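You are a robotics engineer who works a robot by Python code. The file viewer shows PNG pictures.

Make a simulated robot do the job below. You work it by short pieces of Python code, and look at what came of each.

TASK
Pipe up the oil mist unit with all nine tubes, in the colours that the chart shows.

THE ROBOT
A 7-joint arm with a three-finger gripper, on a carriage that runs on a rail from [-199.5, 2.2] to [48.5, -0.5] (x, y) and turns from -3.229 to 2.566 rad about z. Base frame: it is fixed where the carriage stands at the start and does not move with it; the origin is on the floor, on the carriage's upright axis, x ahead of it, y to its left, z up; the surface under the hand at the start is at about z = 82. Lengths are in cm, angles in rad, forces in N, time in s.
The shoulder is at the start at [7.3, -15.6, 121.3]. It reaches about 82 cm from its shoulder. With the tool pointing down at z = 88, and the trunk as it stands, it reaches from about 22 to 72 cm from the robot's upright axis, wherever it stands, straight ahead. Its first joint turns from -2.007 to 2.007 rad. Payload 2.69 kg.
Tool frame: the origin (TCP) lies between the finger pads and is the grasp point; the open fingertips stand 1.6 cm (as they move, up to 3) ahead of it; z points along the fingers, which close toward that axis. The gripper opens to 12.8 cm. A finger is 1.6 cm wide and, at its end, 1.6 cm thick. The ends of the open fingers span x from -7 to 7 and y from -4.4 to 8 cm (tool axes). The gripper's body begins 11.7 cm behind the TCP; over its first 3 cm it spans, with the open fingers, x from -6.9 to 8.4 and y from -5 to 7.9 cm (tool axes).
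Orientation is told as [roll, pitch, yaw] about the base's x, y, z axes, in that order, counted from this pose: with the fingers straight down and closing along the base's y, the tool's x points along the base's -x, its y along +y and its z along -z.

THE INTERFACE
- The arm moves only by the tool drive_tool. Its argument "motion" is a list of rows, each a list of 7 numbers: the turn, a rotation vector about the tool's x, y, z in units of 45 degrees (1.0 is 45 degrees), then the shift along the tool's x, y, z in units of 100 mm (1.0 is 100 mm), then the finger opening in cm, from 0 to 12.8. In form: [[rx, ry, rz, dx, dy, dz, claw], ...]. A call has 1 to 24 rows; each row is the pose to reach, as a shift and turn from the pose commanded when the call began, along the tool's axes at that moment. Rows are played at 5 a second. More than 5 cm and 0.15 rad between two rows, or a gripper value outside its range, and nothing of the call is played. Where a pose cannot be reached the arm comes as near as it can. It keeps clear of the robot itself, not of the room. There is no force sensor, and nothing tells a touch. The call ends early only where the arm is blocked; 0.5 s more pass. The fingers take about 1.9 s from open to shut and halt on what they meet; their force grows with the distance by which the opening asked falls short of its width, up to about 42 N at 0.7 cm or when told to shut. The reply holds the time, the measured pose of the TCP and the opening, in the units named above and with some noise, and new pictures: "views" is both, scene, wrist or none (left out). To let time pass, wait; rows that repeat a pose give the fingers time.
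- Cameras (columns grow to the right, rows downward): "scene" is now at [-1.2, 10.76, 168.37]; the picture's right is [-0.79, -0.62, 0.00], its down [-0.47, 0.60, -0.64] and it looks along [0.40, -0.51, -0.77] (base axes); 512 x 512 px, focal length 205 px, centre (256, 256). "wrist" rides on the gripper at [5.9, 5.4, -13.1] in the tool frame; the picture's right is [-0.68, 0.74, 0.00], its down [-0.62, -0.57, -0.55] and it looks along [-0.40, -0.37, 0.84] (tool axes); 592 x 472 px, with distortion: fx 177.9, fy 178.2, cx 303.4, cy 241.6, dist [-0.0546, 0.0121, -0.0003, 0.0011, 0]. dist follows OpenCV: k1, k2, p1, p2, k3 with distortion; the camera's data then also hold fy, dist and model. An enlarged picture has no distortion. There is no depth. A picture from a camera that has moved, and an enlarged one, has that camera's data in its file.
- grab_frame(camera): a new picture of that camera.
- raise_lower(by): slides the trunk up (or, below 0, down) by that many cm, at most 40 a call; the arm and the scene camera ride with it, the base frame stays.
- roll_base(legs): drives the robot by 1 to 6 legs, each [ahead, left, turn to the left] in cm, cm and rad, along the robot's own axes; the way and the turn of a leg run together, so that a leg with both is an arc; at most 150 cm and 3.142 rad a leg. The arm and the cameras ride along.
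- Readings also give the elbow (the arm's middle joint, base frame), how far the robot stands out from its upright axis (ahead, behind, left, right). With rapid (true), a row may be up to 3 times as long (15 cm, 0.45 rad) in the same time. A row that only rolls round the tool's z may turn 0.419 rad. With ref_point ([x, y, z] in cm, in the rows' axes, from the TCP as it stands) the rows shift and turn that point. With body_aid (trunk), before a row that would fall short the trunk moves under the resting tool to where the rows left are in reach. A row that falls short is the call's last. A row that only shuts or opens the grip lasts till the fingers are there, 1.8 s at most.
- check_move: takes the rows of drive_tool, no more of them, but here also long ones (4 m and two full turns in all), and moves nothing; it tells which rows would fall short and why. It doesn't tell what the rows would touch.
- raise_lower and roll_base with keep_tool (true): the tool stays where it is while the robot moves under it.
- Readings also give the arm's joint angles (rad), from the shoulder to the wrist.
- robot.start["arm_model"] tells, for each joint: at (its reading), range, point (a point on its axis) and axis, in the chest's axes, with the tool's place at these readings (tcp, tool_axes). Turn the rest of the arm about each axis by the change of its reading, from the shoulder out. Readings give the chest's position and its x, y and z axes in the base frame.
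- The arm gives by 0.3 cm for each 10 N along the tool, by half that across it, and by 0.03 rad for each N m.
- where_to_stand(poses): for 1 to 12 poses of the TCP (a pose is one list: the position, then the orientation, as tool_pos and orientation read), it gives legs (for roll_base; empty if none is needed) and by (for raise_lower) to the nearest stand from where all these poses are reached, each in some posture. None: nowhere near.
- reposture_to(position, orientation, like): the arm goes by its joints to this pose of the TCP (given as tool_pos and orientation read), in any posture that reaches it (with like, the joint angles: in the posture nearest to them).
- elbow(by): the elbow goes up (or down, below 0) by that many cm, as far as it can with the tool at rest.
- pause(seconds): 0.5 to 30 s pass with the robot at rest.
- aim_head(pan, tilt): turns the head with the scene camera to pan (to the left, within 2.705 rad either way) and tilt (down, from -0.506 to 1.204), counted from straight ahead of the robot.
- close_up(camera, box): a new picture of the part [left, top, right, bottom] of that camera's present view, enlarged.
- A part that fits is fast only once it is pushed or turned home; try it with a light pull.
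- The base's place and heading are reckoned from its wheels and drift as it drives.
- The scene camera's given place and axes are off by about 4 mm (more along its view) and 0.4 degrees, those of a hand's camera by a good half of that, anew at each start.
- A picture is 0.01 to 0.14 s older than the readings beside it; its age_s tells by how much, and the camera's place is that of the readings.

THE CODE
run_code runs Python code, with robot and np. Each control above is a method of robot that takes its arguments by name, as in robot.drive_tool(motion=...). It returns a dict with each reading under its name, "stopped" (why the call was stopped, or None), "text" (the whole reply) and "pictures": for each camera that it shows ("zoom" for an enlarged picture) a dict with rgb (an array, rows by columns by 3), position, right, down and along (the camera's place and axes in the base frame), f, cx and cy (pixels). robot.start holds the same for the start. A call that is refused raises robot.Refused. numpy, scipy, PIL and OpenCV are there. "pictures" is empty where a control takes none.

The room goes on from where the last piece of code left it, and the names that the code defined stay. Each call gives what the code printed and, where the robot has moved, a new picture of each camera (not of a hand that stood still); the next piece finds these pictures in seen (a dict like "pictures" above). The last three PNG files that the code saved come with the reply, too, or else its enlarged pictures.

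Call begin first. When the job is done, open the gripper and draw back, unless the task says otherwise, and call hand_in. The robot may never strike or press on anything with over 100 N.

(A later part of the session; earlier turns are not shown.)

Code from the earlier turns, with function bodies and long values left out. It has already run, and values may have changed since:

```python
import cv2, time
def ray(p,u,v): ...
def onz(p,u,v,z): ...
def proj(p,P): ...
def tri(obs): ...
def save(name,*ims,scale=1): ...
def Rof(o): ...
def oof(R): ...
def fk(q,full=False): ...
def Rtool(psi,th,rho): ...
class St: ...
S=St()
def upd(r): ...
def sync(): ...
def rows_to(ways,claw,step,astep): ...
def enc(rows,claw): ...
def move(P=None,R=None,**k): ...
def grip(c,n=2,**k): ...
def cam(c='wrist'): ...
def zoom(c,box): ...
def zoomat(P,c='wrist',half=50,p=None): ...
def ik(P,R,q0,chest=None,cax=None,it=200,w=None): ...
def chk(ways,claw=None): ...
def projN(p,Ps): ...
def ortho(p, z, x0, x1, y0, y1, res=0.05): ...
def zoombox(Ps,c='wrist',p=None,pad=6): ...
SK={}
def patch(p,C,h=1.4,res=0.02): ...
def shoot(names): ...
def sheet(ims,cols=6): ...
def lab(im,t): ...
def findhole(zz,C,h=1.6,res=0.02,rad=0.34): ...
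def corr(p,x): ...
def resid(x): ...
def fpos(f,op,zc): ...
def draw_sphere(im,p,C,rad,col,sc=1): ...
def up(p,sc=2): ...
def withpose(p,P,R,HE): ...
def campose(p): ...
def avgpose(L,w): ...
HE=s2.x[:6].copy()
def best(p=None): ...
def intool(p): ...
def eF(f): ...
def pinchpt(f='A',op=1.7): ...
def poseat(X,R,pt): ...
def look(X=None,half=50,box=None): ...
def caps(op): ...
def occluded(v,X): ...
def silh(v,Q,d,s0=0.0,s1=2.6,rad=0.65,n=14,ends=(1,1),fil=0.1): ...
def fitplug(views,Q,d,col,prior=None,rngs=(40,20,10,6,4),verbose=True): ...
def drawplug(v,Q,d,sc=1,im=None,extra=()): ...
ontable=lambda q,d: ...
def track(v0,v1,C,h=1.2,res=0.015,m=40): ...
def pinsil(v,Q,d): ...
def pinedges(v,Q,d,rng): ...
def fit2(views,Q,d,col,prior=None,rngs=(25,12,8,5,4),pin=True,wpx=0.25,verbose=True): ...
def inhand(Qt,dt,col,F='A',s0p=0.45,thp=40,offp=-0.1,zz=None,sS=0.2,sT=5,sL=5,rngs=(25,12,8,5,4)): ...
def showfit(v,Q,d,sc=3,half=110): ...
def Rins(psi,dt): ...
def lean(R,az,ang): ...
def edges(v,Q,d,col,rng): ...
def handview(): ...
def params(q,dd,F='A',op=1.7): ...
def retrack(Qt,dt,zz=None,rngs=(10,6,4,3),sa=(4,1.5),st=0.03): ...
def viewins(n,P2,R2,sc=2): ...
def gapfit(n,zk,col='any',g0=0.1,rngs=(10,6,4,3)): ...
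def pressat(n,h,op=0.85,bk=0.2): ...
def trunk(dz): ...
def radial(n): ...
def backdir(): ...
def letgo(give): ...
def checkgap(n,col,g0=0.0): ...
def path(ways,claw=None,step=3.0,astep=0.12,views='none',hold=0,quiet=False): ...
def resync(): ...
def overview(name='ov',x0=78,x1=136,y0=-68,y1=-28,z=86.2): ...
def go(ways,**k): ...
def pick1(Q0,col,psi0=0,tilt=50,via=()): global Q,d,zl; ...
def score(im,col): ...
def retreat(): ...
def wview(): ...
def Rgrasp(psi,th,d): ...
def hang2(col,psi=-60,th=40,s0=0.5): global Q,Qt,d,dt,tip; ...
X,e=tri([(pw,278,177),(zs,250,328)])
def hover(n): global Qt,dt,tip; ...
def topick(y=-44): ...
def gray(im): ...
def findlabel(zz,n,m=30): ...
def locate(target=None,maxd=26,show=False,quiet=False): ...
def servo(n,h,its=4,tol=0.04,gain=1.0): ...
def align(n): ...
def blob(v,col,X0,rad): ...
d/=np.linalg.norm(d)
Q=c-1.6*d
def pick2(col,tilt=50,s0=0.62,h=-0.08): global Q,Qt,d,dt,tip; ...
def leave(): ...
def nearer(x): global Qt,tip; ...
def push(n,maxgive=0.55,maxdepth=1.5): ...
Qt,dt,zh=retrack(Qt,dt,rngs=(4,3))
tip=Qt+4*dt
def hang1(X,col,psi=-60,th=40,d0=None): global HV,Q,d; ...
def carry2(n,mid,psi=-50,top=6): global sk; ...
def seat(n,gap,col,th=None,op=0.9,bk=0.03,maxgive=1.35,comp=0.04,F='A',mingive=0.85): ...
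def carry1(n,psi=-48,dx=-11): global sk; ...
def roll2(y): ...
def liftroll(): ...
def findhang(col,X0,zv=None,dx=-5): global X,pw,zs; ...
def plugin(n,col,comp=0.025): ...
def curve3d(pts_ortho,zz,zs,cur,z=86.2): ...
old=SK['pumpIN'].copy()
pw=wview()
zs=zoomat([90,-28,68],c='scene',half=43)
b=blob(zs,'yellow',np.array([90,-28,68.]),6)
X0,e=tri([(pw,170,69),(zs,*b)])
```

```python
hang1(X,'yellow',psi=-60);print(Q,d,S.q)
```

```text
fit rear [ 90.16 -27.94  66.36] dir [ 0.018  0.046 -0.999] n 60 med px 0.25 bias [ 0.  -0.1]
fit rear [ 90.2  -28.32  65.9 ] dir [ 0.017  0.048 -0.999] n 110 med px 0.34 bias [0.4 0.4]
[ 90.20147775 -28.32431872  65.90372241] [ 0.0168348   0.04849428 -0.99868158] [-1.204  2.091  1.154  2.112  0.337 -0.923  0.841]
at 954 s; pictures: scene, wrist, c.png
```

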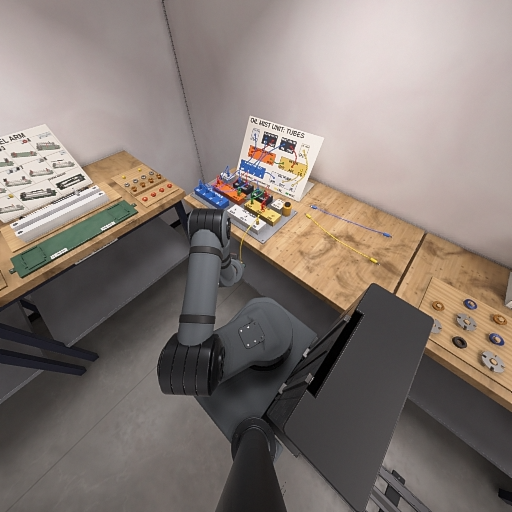

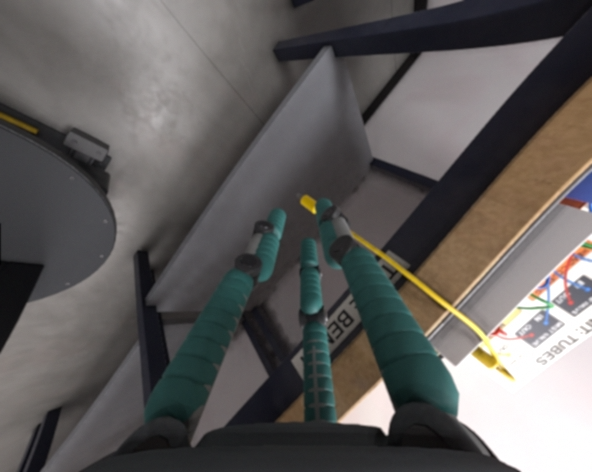

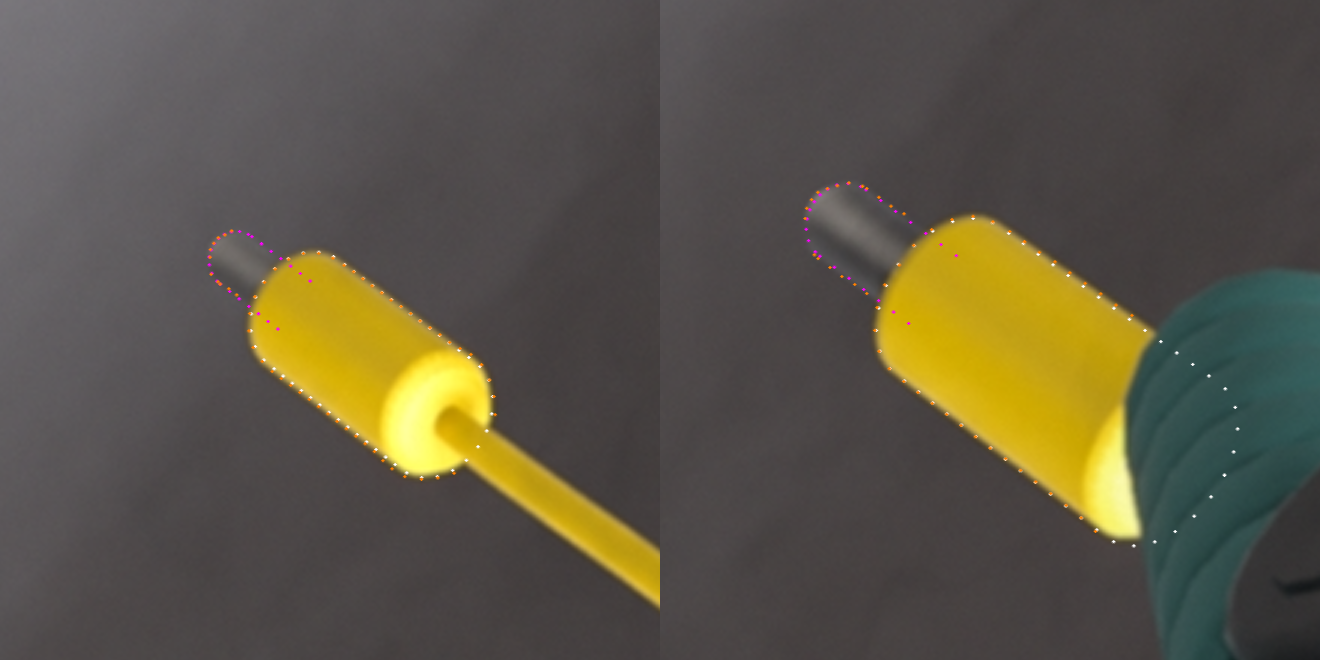

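```python
hang2('yellow',psi=-60,s0=0.55)
```

```text
fit rear [ 90.1  -28.4   66.02] dir [ 0.007  0.053 -0.999] n 59 med px 0.45 bias [-0.7  0.4]
theta 40.6 lat -0.2 s0 0.74 off -0.12 side -0.19
corr [-0.28 -0.06 -0.07]
at [ 88.85 -26.31  66.91] err [-0.12  0.35 -0.04] aerr 0.004 op 1.65 q [-1.08  2.01  1.29  1.92  0.28 -0.86  0.81] t 959.9
fit rear [-1.    0.57  2.12] dir [ 0.574 -0.333  0.748] n 35 med px 0.44 bias [-0.7  0.2]
theta 41.6 lat -0.1 s0 0.47 off -0.03 side -0.01 tip [ 1.3  -0.76  5.12]
fit rear [-1.    0.55  2.05] dir [ 0.578 -0.32   0.751] n 35 med px 0.35 bias [-0.1  0.1]
theta 41.3 lat 0.7 s0 0.52 off 0.02 side -0.01 tip [ 1.31 -0.72  5.05]
at 960 s; pictures: scene, wrist, a.png
```

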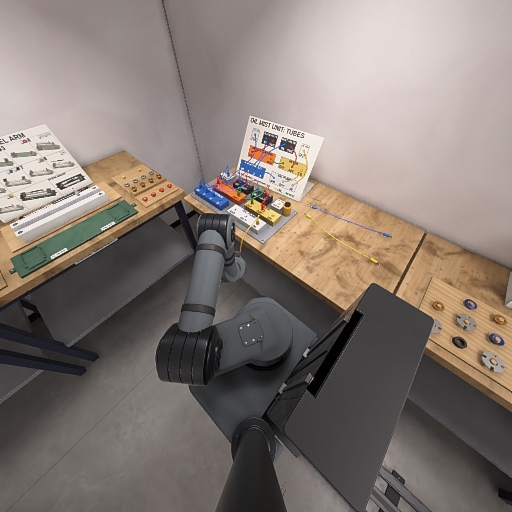

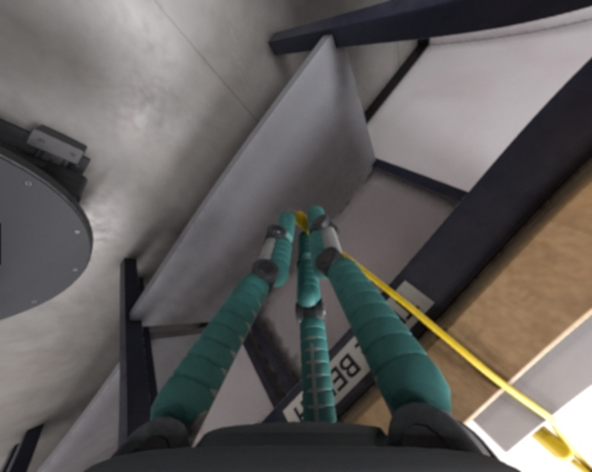

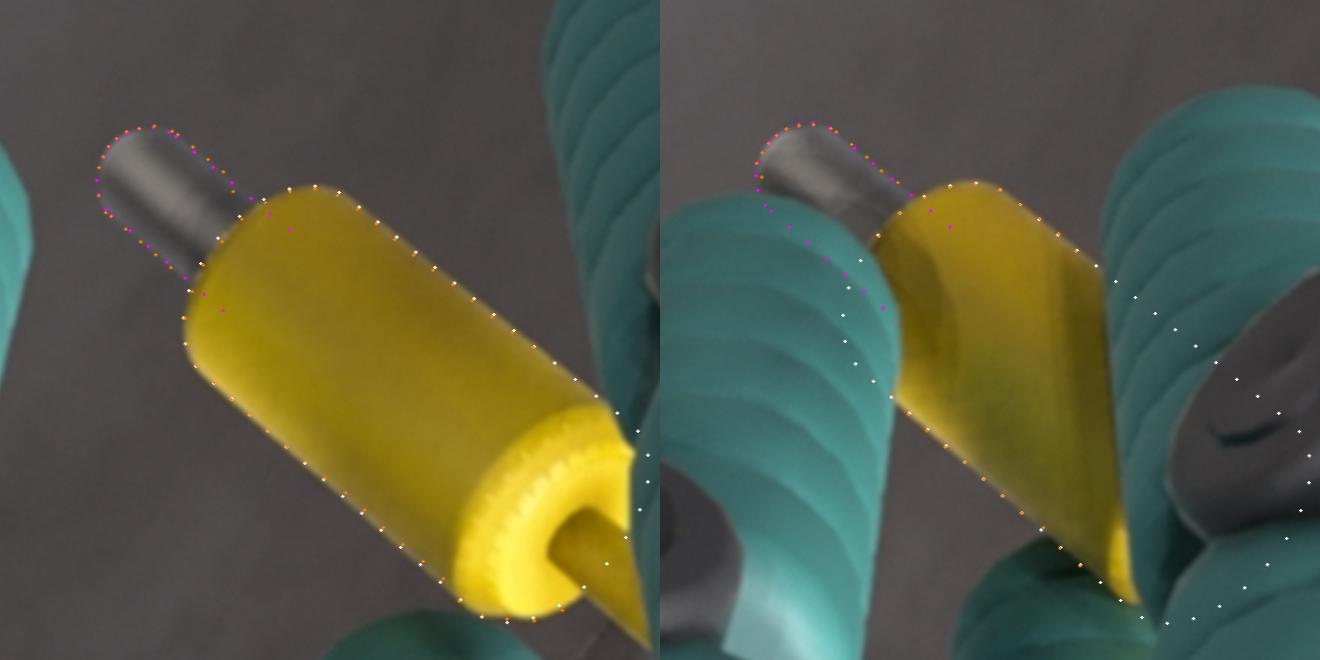

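```python
zs=zoomat([86,-56,86],c='scene',half=22);im=up(zs,2)
def ring(c,r): return [np.array([c[0]+r*np.cos(a),c[1]+r*np.sin(a),c[2]]) for a in np.linspace(0,2*np.pi,40)]
o=proj(zs,SK['tank']);cv2.circle(im,(int(2*o[0]),int(2*o[1])),3,(255,0,255),-1)
bx,by=84.5,-56.1
for z_,r_ in [(82.6,2.0),(88,2.0),(89.5,1.2)]:
    for X_ in ring([bx,by,z_],r_):
        u=proj(zs,X_);cv2.circle(im,(int(2*u[0]),int(2*u[1])),2,(0,255,255),-1)
save('a',im)
```

```text
at 960 s; pictures: a.png
```

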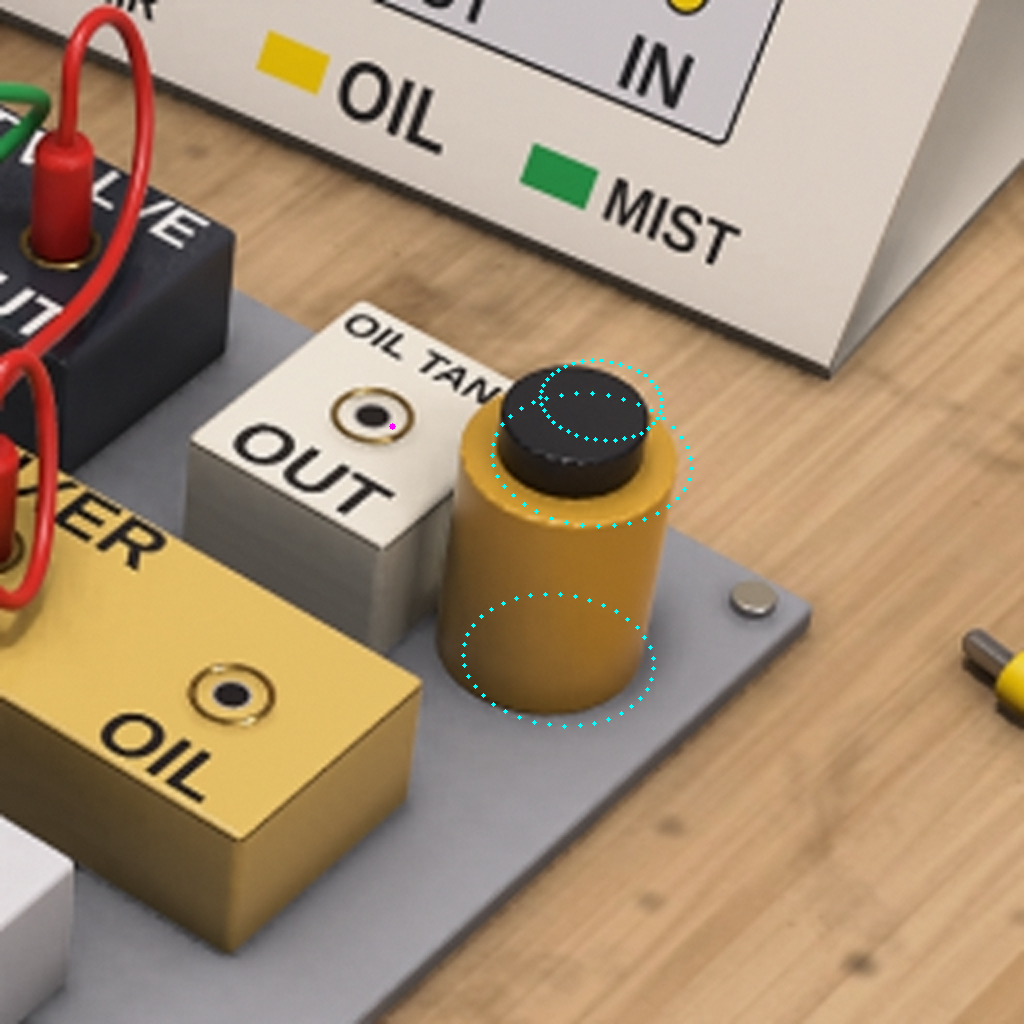

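```python
def cyl(X,c,r,zt):
    dr=np.maximum(np.linalg.norm(X[:,:2]-c,axis=1)-r,0);dz=np.maximum(X[:,2]-zt,0);return np.hypot(dr,dz)
def clear(n,psi,op,h,obst):
    Ri=Rins(psi,dt);P,R=poseat(SK[n]+[0,0,h],Ri,pinchpt('A',op));out=[]
    for c,r,zt in obst:
        m=9
        for a,b,rr in caps(op):
            X_=P+np.linspace(a,b,12)@R.T;m=min(m,cyl(X_,np.array(c),r,zt).min()-rr)
        out.append(round(m,2))
    return out
OB=[((84.4,-56.1),2.2,88.0),((84.4,-56.1),1.45,89.1),(SK['mixAIR'][:2],0.7,88.8),(SK['pumpIN'][:2],0.7,88.8)]
for psi in (-50,-60,-70,-80,-90):
    print(psi,clear('tank',psi,1.7,2.3,OB),clear('tank',psi,2.7,2.8,OB),clear('tank',psi,3.0,3.5,OB))
```

```text
-50 [np.float64(0.37), np.float64(0.62), np.float64(5.16), 9] [np.float64(0.5), np.float64(0.9), np.float64(4.94), 9] [np.float64(0.57), np.float64(1.24), np.float64(5.12), 9]
-60 [np.float64(0.73), np.float64(0.64), np.float64(5.08), np.float64(8.9)] [np.float64(0.72), np.float64(0.81), np.float64(4.91), np.float64(8.9)] [np.float64(1.09), np.float64(1.07), np.float64(5.11), 9]
-70 [np.float64(0.64), np.float64(0.74), np.float64(4.71), np.float64(7.65)] [np.float64(0.54), np.float64(0.76), np.float64(4.74), np.float64(7.69)] [np.float64(0.98), np.float64(0.92), np.float64(4.78), np.float64(8.05)]
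-80 [np.float64(0.55), np.float64(0.93), np.float64(3.64), np.float64(6.83)] [np.float64(0.42), np.float64(0.75), np.float64(3.58), np.float64(6.91)] [np.float64(0.89), np.float64(0.79), np.float64(3.81), np.float64(7.32)]
-90 [np.float64(0.5), np.float64(1.2), np.float64(2.67), np.float64(6.64)] [np.float64(0.36), np.float64(0.77), np.float64(2.49), np.float64(6.73)] [np.float64(0.85), np.float64(0.71), np.float64(2.76), np.float64(7.15)]
at 960 s; pictures: none, as the robot has not moved
```

```python
carry2('tank',[[92,-36,99],[92.5,-46,101],[91,-54,98]],psi=-62,top=6)
zs=zoomat([90,-48,89],c='scene',half=43);save('b',up(zs,2))
```

```text
at [ 87.9  -54.06  93.23] err [-0.42  0.23  0.08] aerr 0.005 op 1.65 q [ 0.34  0.9   0.51  2.02  2.31  0.18 -2.03] t 972.3
theta 40.6 lat 1.2 s0 0.50 off 0.03 side -0.01 tip [ 1.31 -0.68  5.09]
locate ['tank', 'Ltank', 'LmistOUT', 'mixOIL', 'LmixOIL', 'LmistIN'] dP vs cmd [-0.33  0.26 -0.01] rot [-0.0014  0.0001 -0.0036] res [0.4 0.4 0.6 0.5 0.6 0.7]
[-0.28  0.22  2.28]
at 972 s; pictures: scene, wrist, loc.png, a.png, b.png
```

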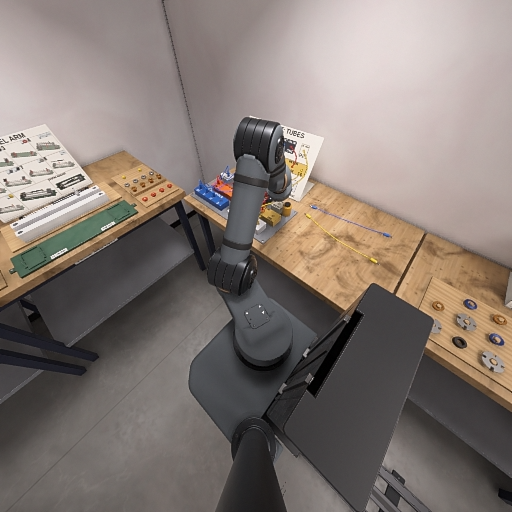

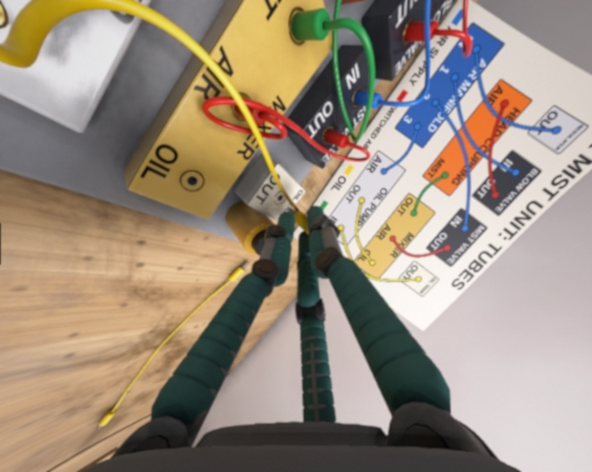

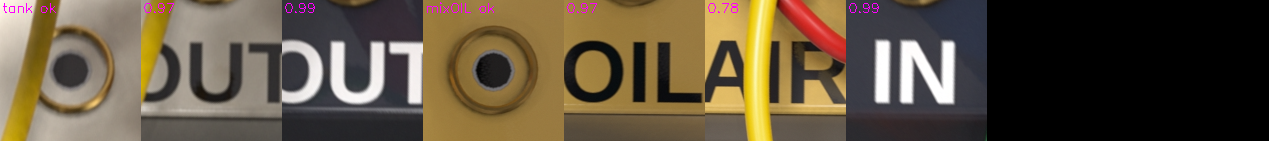

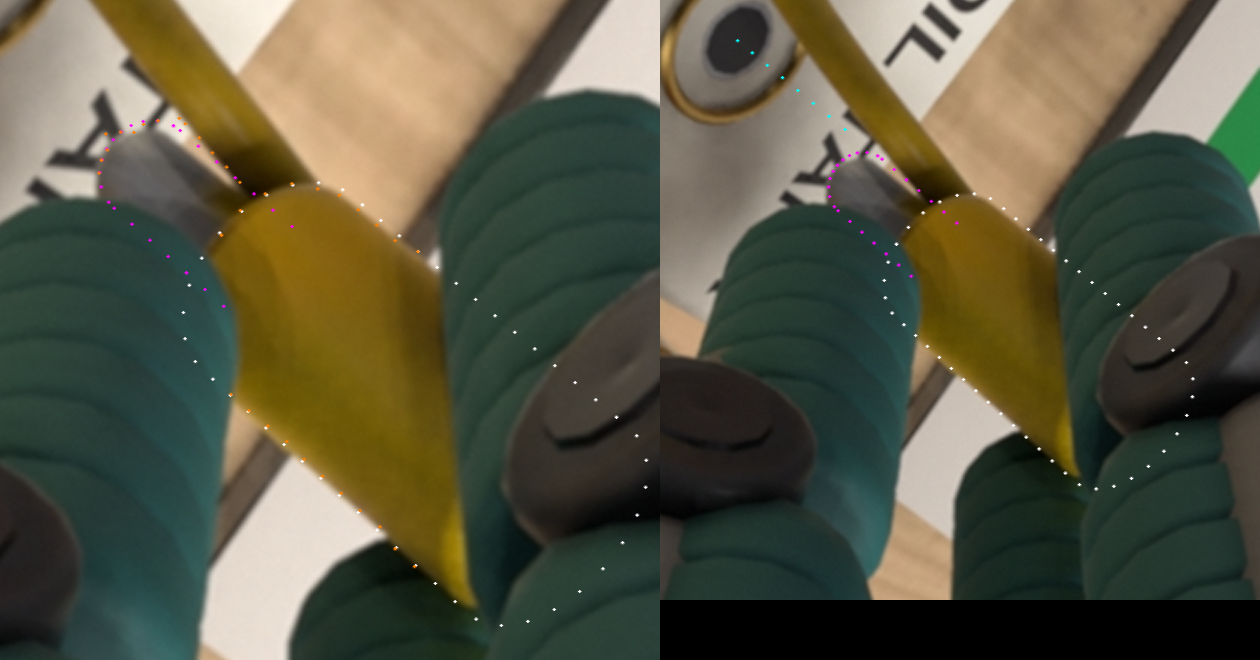

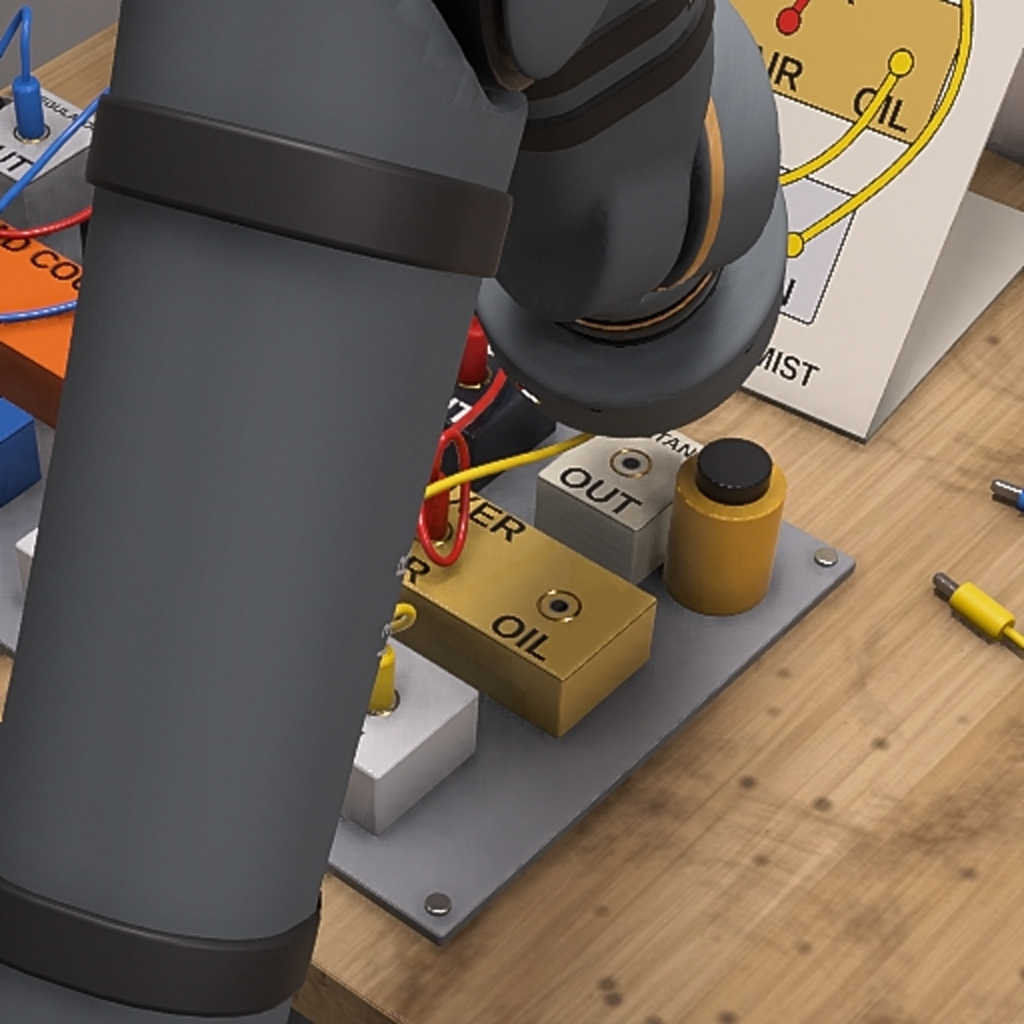

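```python
sh=np.array([1.31,-0.705,5.07])-tip;Qt=Qt+sh;tip=Qt+4*dt
align('tank')
```

```text
servo 1.1 err [-0.01 -0.01 -0.12] axis [0.2 0.1] 6 True its 1
  servo 0.6 err [0.01 0.03 0.05] axis [0.3 0.2] 6 True its 5
at 978 s; pictures: scene, wrist, a.png
```

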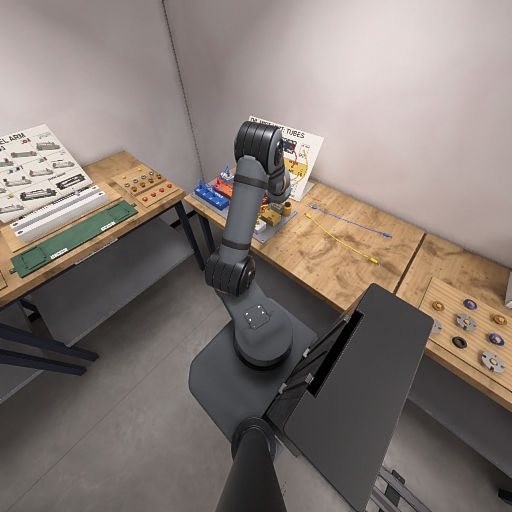

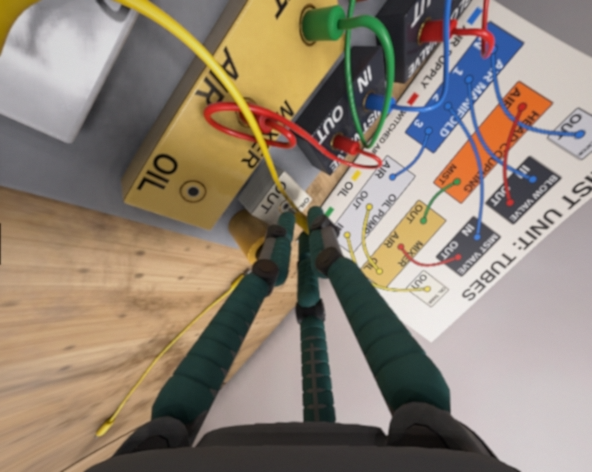

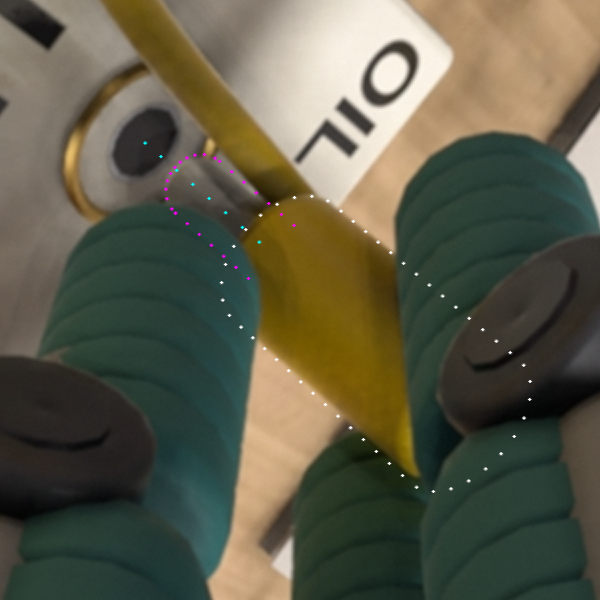

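```python
zs=zoomat([90,-53,88],c='scene',half=22);P2,R2,ob=locate('tank');pw=withpose(cam(),P2,R2,HE)
zk=withpose(zoomat(SK['tank']+[0,1.5,1.5],p=pw,half=60),P2,R2,HE)
save('a',up(zs,1.5),up(zk,1.5))
```

```text
locate ['tank', 'Ltank', 'LmistOUT', 'mixOIL', 'LmixOIL', 'LmistIN'] dP vs cmd [-0.2   0.28  0.05] rot [ 0.0017 -0.0046 -0.0035] res [0.5 0.5 0.7 0.5 0.5 0.9]
at 978 s; pictures: a.png
```

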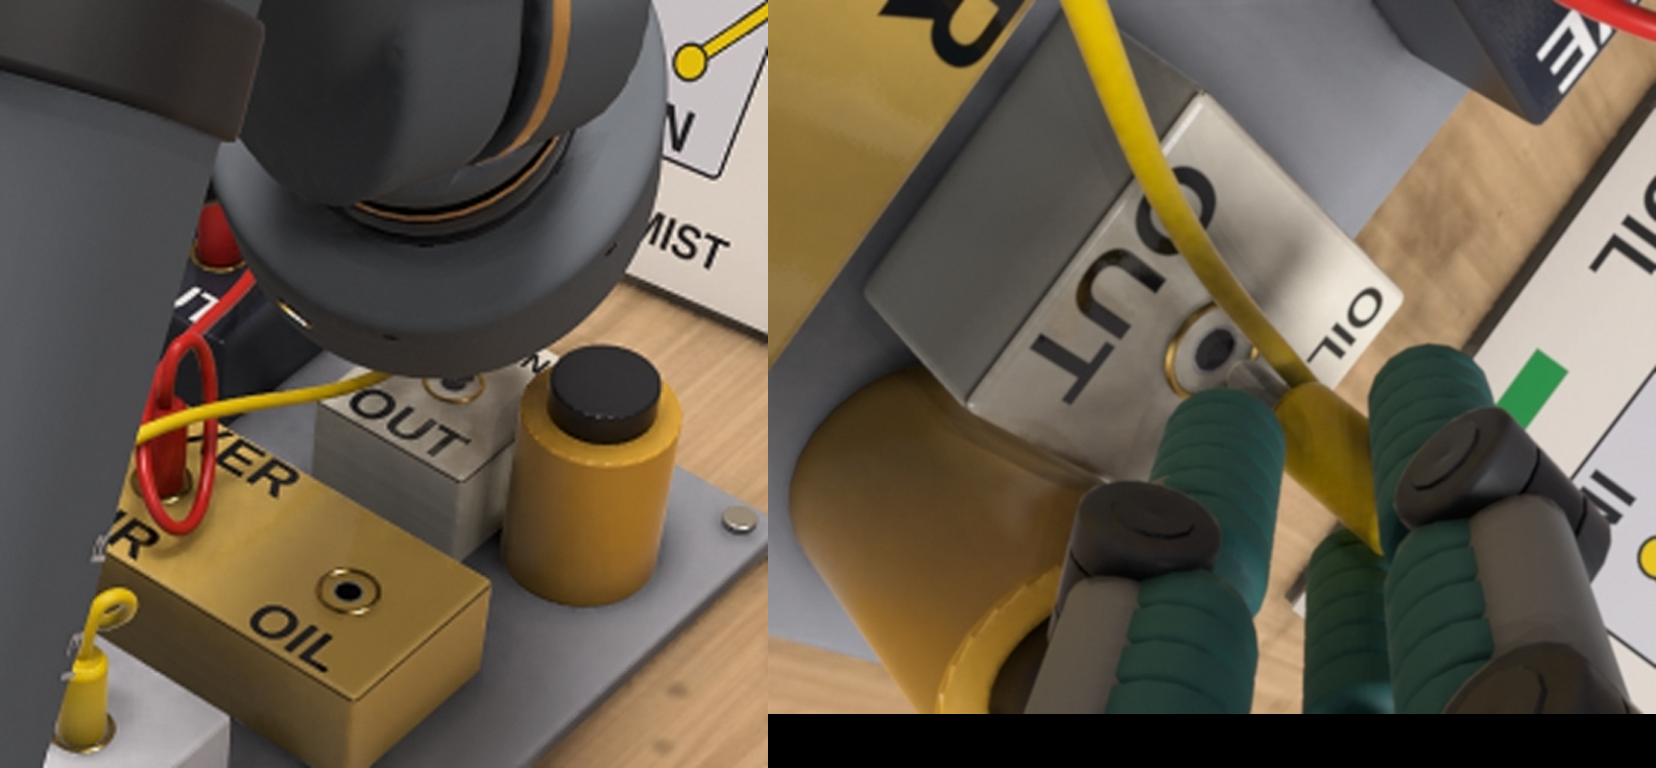

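```python
cw=(np.array([(1090,0),(1130,100),(1170,200),(1215,280),(1260,335),(1300,380)],float)-[768,0])/1.5
cc=np.concatenate([np.linspace(cw[i],cw[i+1],30) for i in range(len(cw)-1)])
ofs=np.array([348,592])/1.5-proj(zs,SK['mixOIL']);print(ofs)
for uv in [(385,376),(350,387),(310,398),(260,404)]:
    o,dd=ray(zs,*(np.array(uv)/1.5-ofs));b=None
    for zt in np.arange(85,92,0.02):
        X_=o+dd*(zt-o[2])/dd[2];e=np.linalg.norm(cc-proj(zk,X_),axis=1).min()
        if b is None or e<b[0]: b=(e,X_)
    print(uv,(b[1]-SK['tank']).round(2),round(b[0],1))
```

```text
[-10.40937429  -6.55840094]
(385, 376) [0.89 2.1  1.04] 0.1
(350, 387) [1.2  3.3  1.26] 0.8
(310, 398) [1.61 4.56 1.46] 1.1
(260, 404) [2.09 6.18 2.04] 0.3
at 978 s; pictures: none, as the robot has not moved
```

```python
sk=SK['tank'];ims=[]
def shot():
    pw=wview();a=zoomat(S.cP+S.cR@tip,p=pw,half=70)['rgb'];b=zoomat(S.cP+S.cR@tip+[0,0,3],c='scene',half=30)['rgb']
    return np.vstack([cv2.resize(a,(600,480)),cv2.resize(b,(600,600))])
go([poseat(sk+[0,0,4],Rins(-62,dt),tip)],step=1,hold=2);ims.append(shot())
go([poseat(sk+[0,0,4],Rins(-35,dt),tip)],step=1,hold=4);ims.append(shot())
go([poseat(sk+[0,0,4],Rins(-15,dt),tip)],step=1,hold=4);ims.append(shot())
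save('a',np.hstack(ims))
```

```text
at [ 88.22 -54.11  94.74] err [-0.13  0.21 -0.14] aerr 0.003 op 1.65 q [ 0.48  0.7   0.43  2.07  2.23  0.11 -1.89] t 979.2
at [ 87.41 -54.79  94.95] err [-0.18  0.2   0.07] aerr 0.006 op 1.65 q [ 1.11  0.08  0.42  2.08  1.42  0.42 -1.61] t 980.9
at [ 87.06 -55.35  95.  ] err [-0.21  0.32  0.12] aerr 0.009 op 1.65 q [ 1.26 -0.01  0.54  1.84  0.91  0.76 -1.59] t 982.4
at 982 s; pictures: scene, wrist, a.png
```

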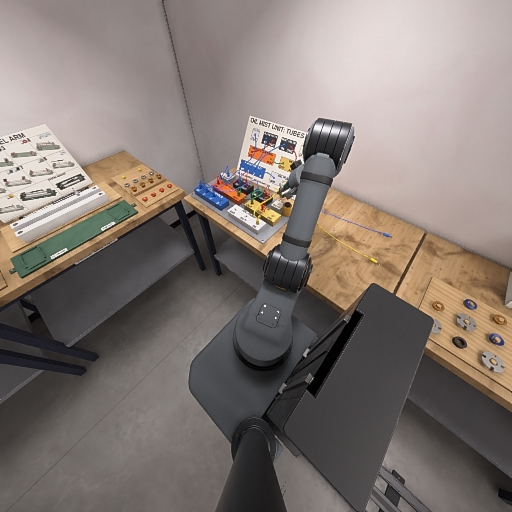

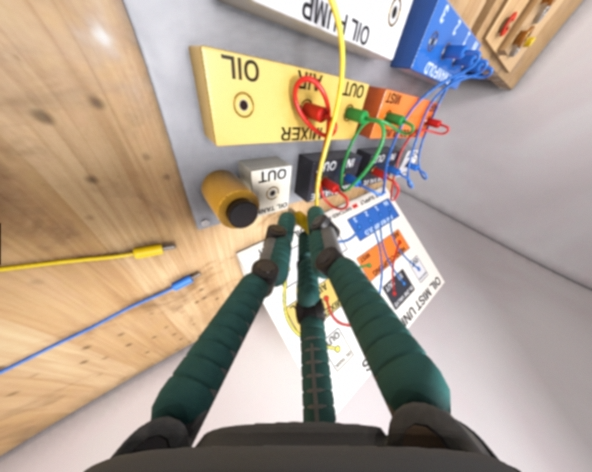

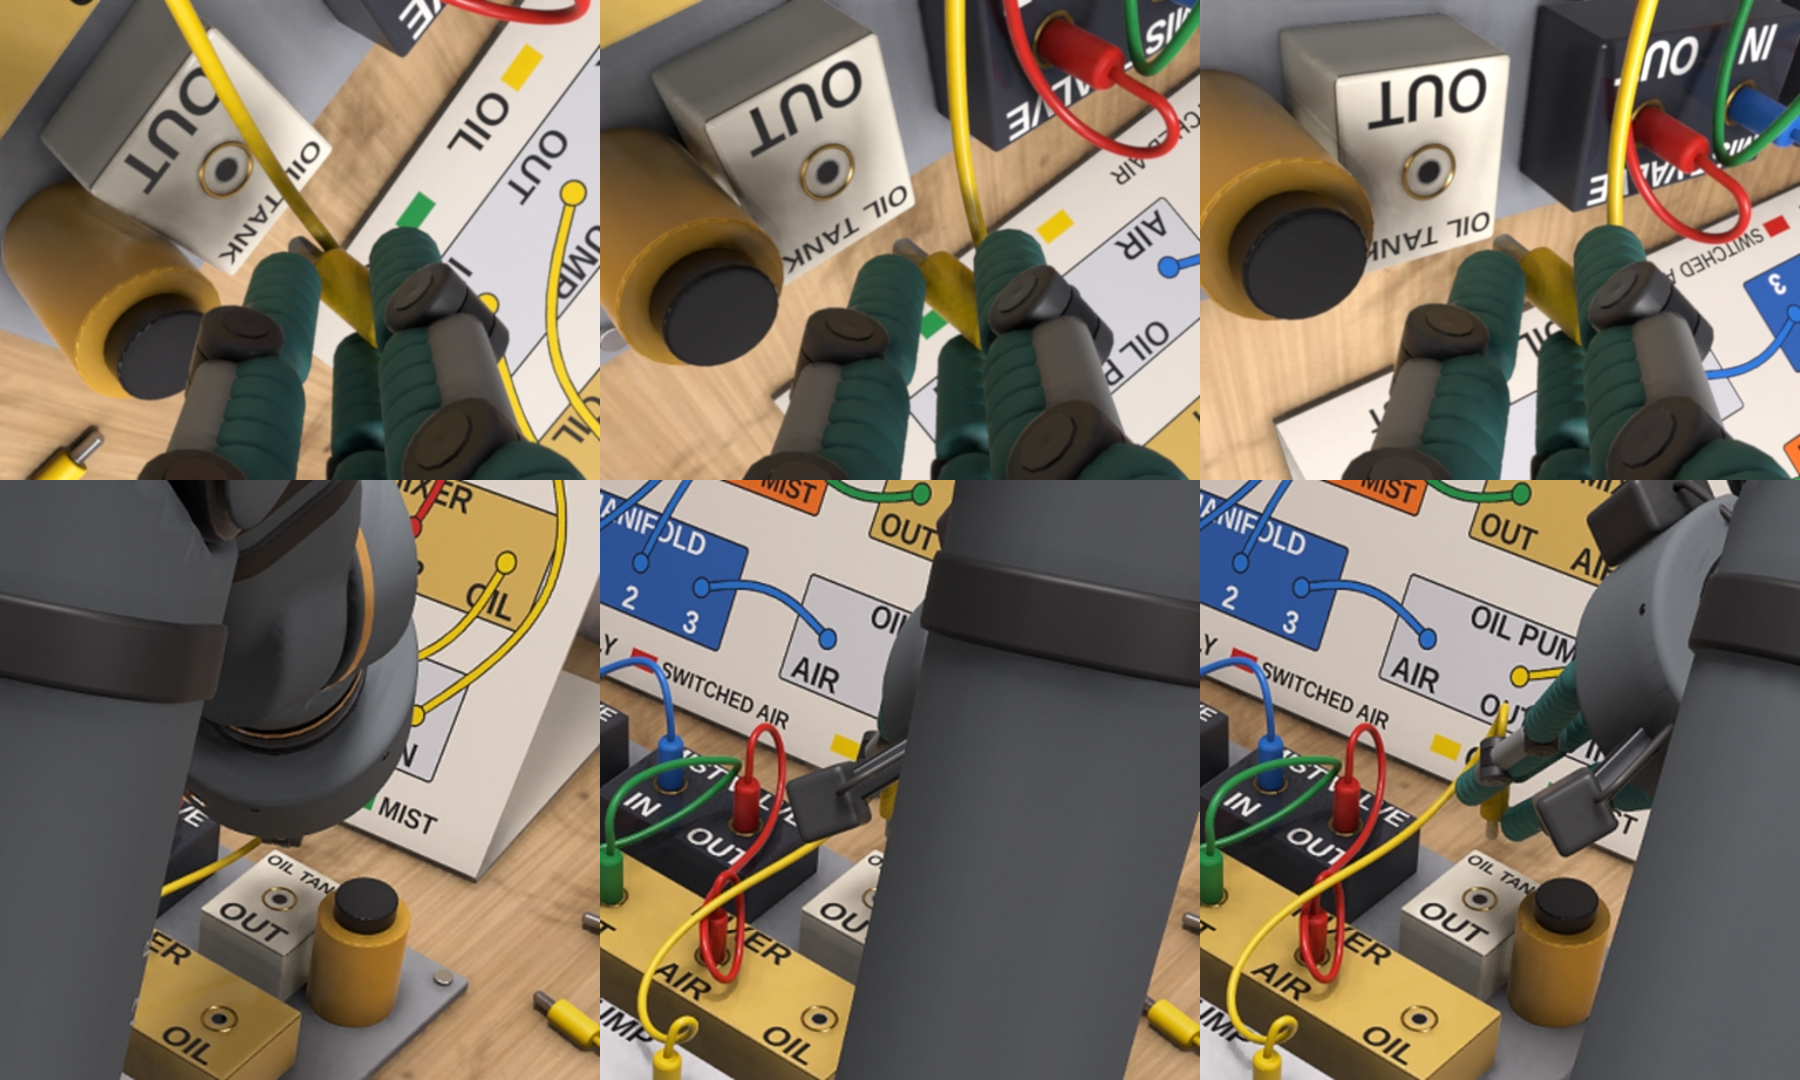

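```python
for psi in (-40,-44,-48,-52):
    print(psi,np.array(clear('tank',psi,1.7,2.55,OB[:2])),np.array(clear('tank',psi,2.7,3.0,OB[:2])),np.array(clear('tank',psi,0.9,3.0,OB[:2])),np.array(clear('tank',psi,3.0,3.6,OB[:2])))
go([poseat(sk+[0,0,4],Rins(-47,dt),tip),poseat(sk+[0,0,2.3],Rins(-47,dt),tip)],step=1,hold=4)
hover('tank')
```

```text
-40 [-0.17  0.34] [-0.15  0.39] [0.51 0.42] [-0.02  0.43]
-44 [0.05 0.62] [0.11 0.71] [0.64 0.66] [0.19 0.75]
-48 [0.3  0.88] [0.39 1.01] [0.8  0.91] [0.42 1.07]
-52 [0.55 0.87] [0.64 1.02] [0.94 1.15] [0.64 1.3 ]
at [ 87.5  -54.53  93.27] err [-0.39  0.12  0.09] aerr 0.006 op 1.65 q [ 0.89  0.29  0.43  2.17  2.    0.3  -1.96] t 984.7
theta 41.0 lat 0.9 s0 0.51 off 0.04 side -0.03 tip [ 1.31 -0.73  5.05]
locate ['tank', 'Ltank', 'LmistOUT', 'mixOIL', 'LmixOIL', 'LmixAIR', 'LmistIN', 'LblowOUT'] dP vs cmd [-0.43  0.16  0.03] rot [-0.0005 -0.0008 -0.0045] res [0.5 0.6 0.3 0.6 0.9 0.2 0.4 0.6]
[-0.46  0.16  2.34]
at 985 s; pictures: scene, wrist, loc.png, a.png
```

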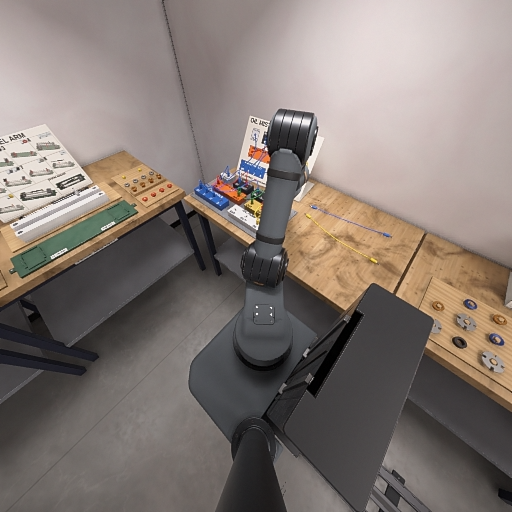

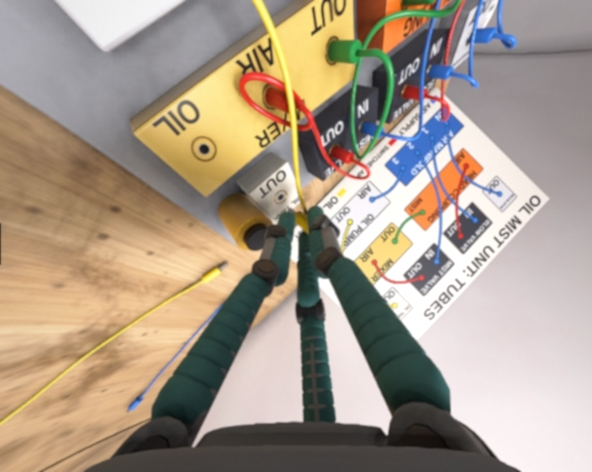

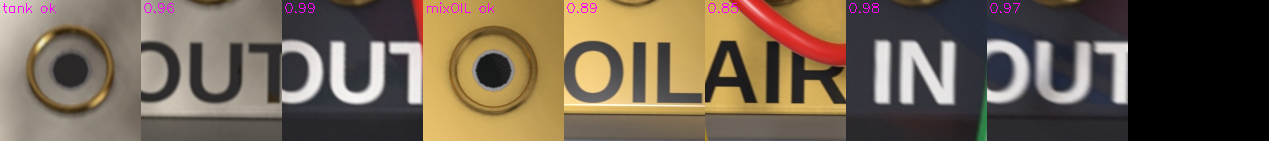

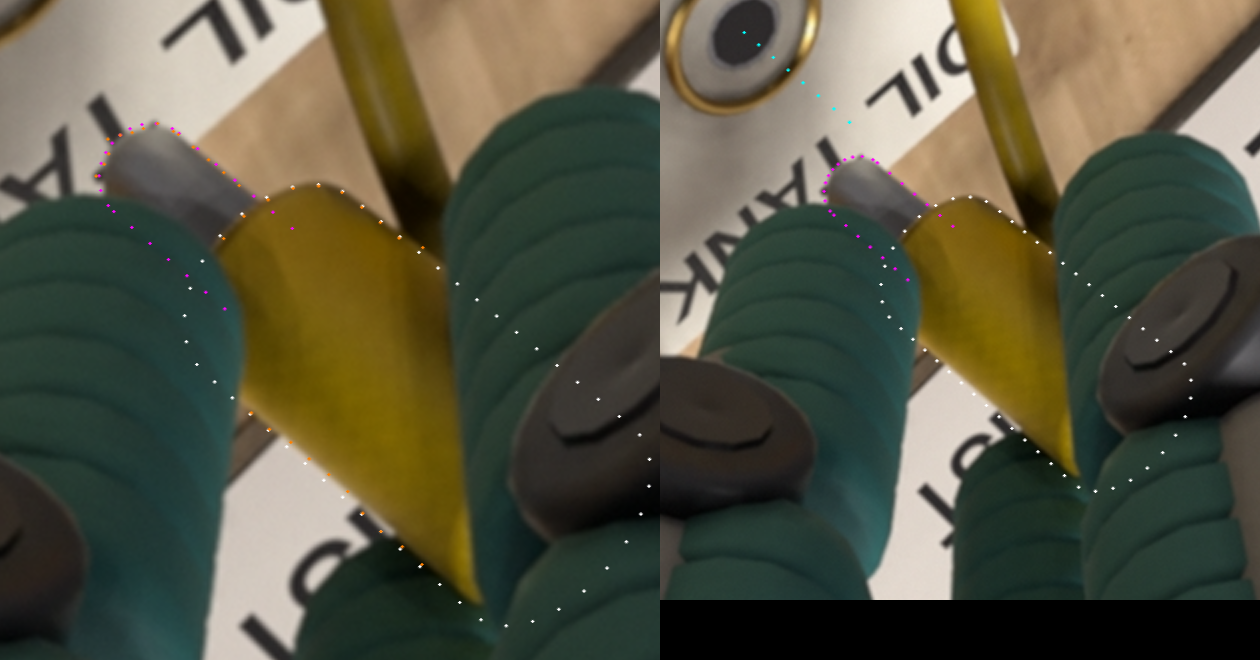

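```python
sh=np.array([1.31,-0.715,5.055])-tip;Qt=Qt+sh;tip=Qt+4*dt
go([poseat(sk+[0.3,-0.1,2.0],Rins(-50,dt),tip)],step=1,hold=2)
align('tank')
```

```text
at [ 88.01 -54.44  92.78] err [-0.24  0.22 -0.07] aerr 0.006 op 1.65 q [ 0.78  0.41  0.45  2.16  2.15  0.31 -2.07] t 985.7
  servo 1.1 err [0.06 0.05 0.03] axis [ 0.2 -0.1] 9 True its 1
  servo 0.6 err [0.04 0.01 0.03] axis [ 0.2 -0. ] 9 True its 2
at 989 s; pictures: scene, wrist, a.png
```

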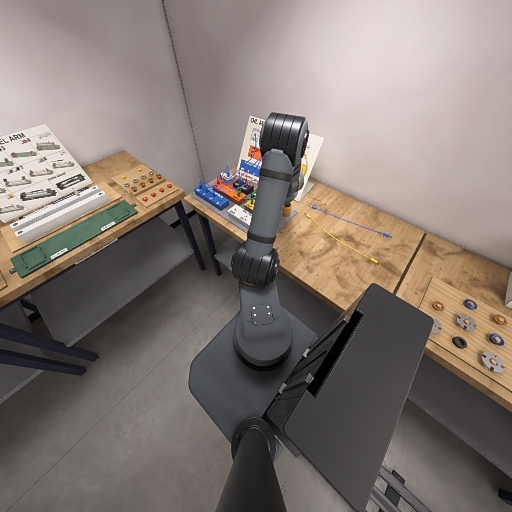

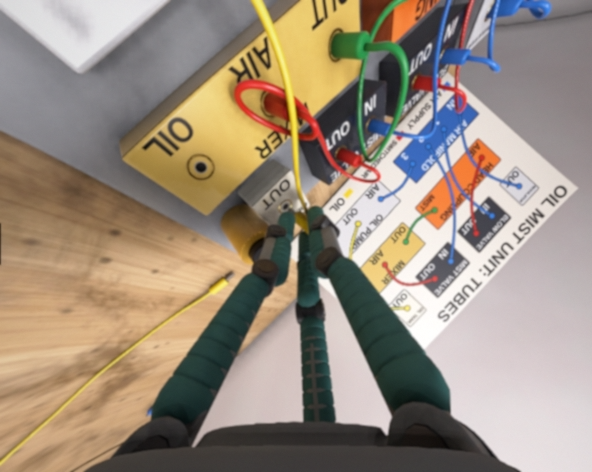

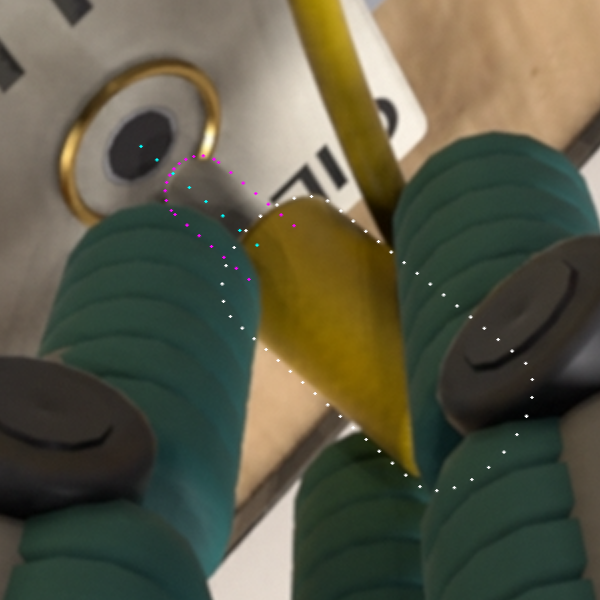

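```python
n='tank';dep,want=push(n)
if dep<-0.66:
    letgo(min(max(dep-want,0.2),0.75));seat(n,1.47+dep,'yellow',comp=0.025)
```

```text
tip [ 0.   -0.1   0.33] want 0.38 give -0.07 1.65 8
  tip [ 0.1  -0.02  0.12] want 0.13 give 0.01 1.65 8
  tip [0.02 0.05 0.13] want 0.13 give 0.00 1.65 8
  tip [-0.   -0.06 -0.14] want -0.12 give -0.10 1.65 8
  tip [ 0.04 -0.   -0.32] want -0.37 give 0.07 1.65 8
  tip [ 0.04 -0.   -0.4 ] want -0.62 give 0.19 1.65 8
  tip [ 0.05 -0.01 -0.76] want -0.92 give 0.06 1.65 7
  tip [ 0.07 -0.03 -0.87] want -1.22 give 0.21 1.65 6
  tip [ 0.08 -0.05 -0.96] want -1.52 give 0.42 1.65 6
  press start err [-0.02 -0.04 -0.07] 8
  pinch bk 0.02 side 0.05 h 3.86 give 0.01 0.89 8
  pinch bk 0.04 side 0.06 h 3.68 give 0.08 0.89 8
  pinch bk 0.06 side 0.08 h 3.65 give 0.30 0.89 8
  pinch bk 0.01 side -0.04 h 3.61 give 0.55 0.89 7
  pinch bk 0.03 side 0.03 h 3.59 give 0.75 0.89 6
  pinch bk 0.06 side -0.01 h 3.31 give 0.63 0.89 7
  pinch bk 0.06 side -0.03 h 3.16 give 0.63 0.89 6
  pinch bk 0.07 side -0.01 h 3.15 give 0.80 0.91 6
  pinch bk 0.11 side -0.02 h 3.13 give 0.94 0.91 6
tank gap -0.01 tilt [-1.1 -0.5]
at 1011 s; pictures: scene, wrist, push.png, seat.png, gap.png
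```

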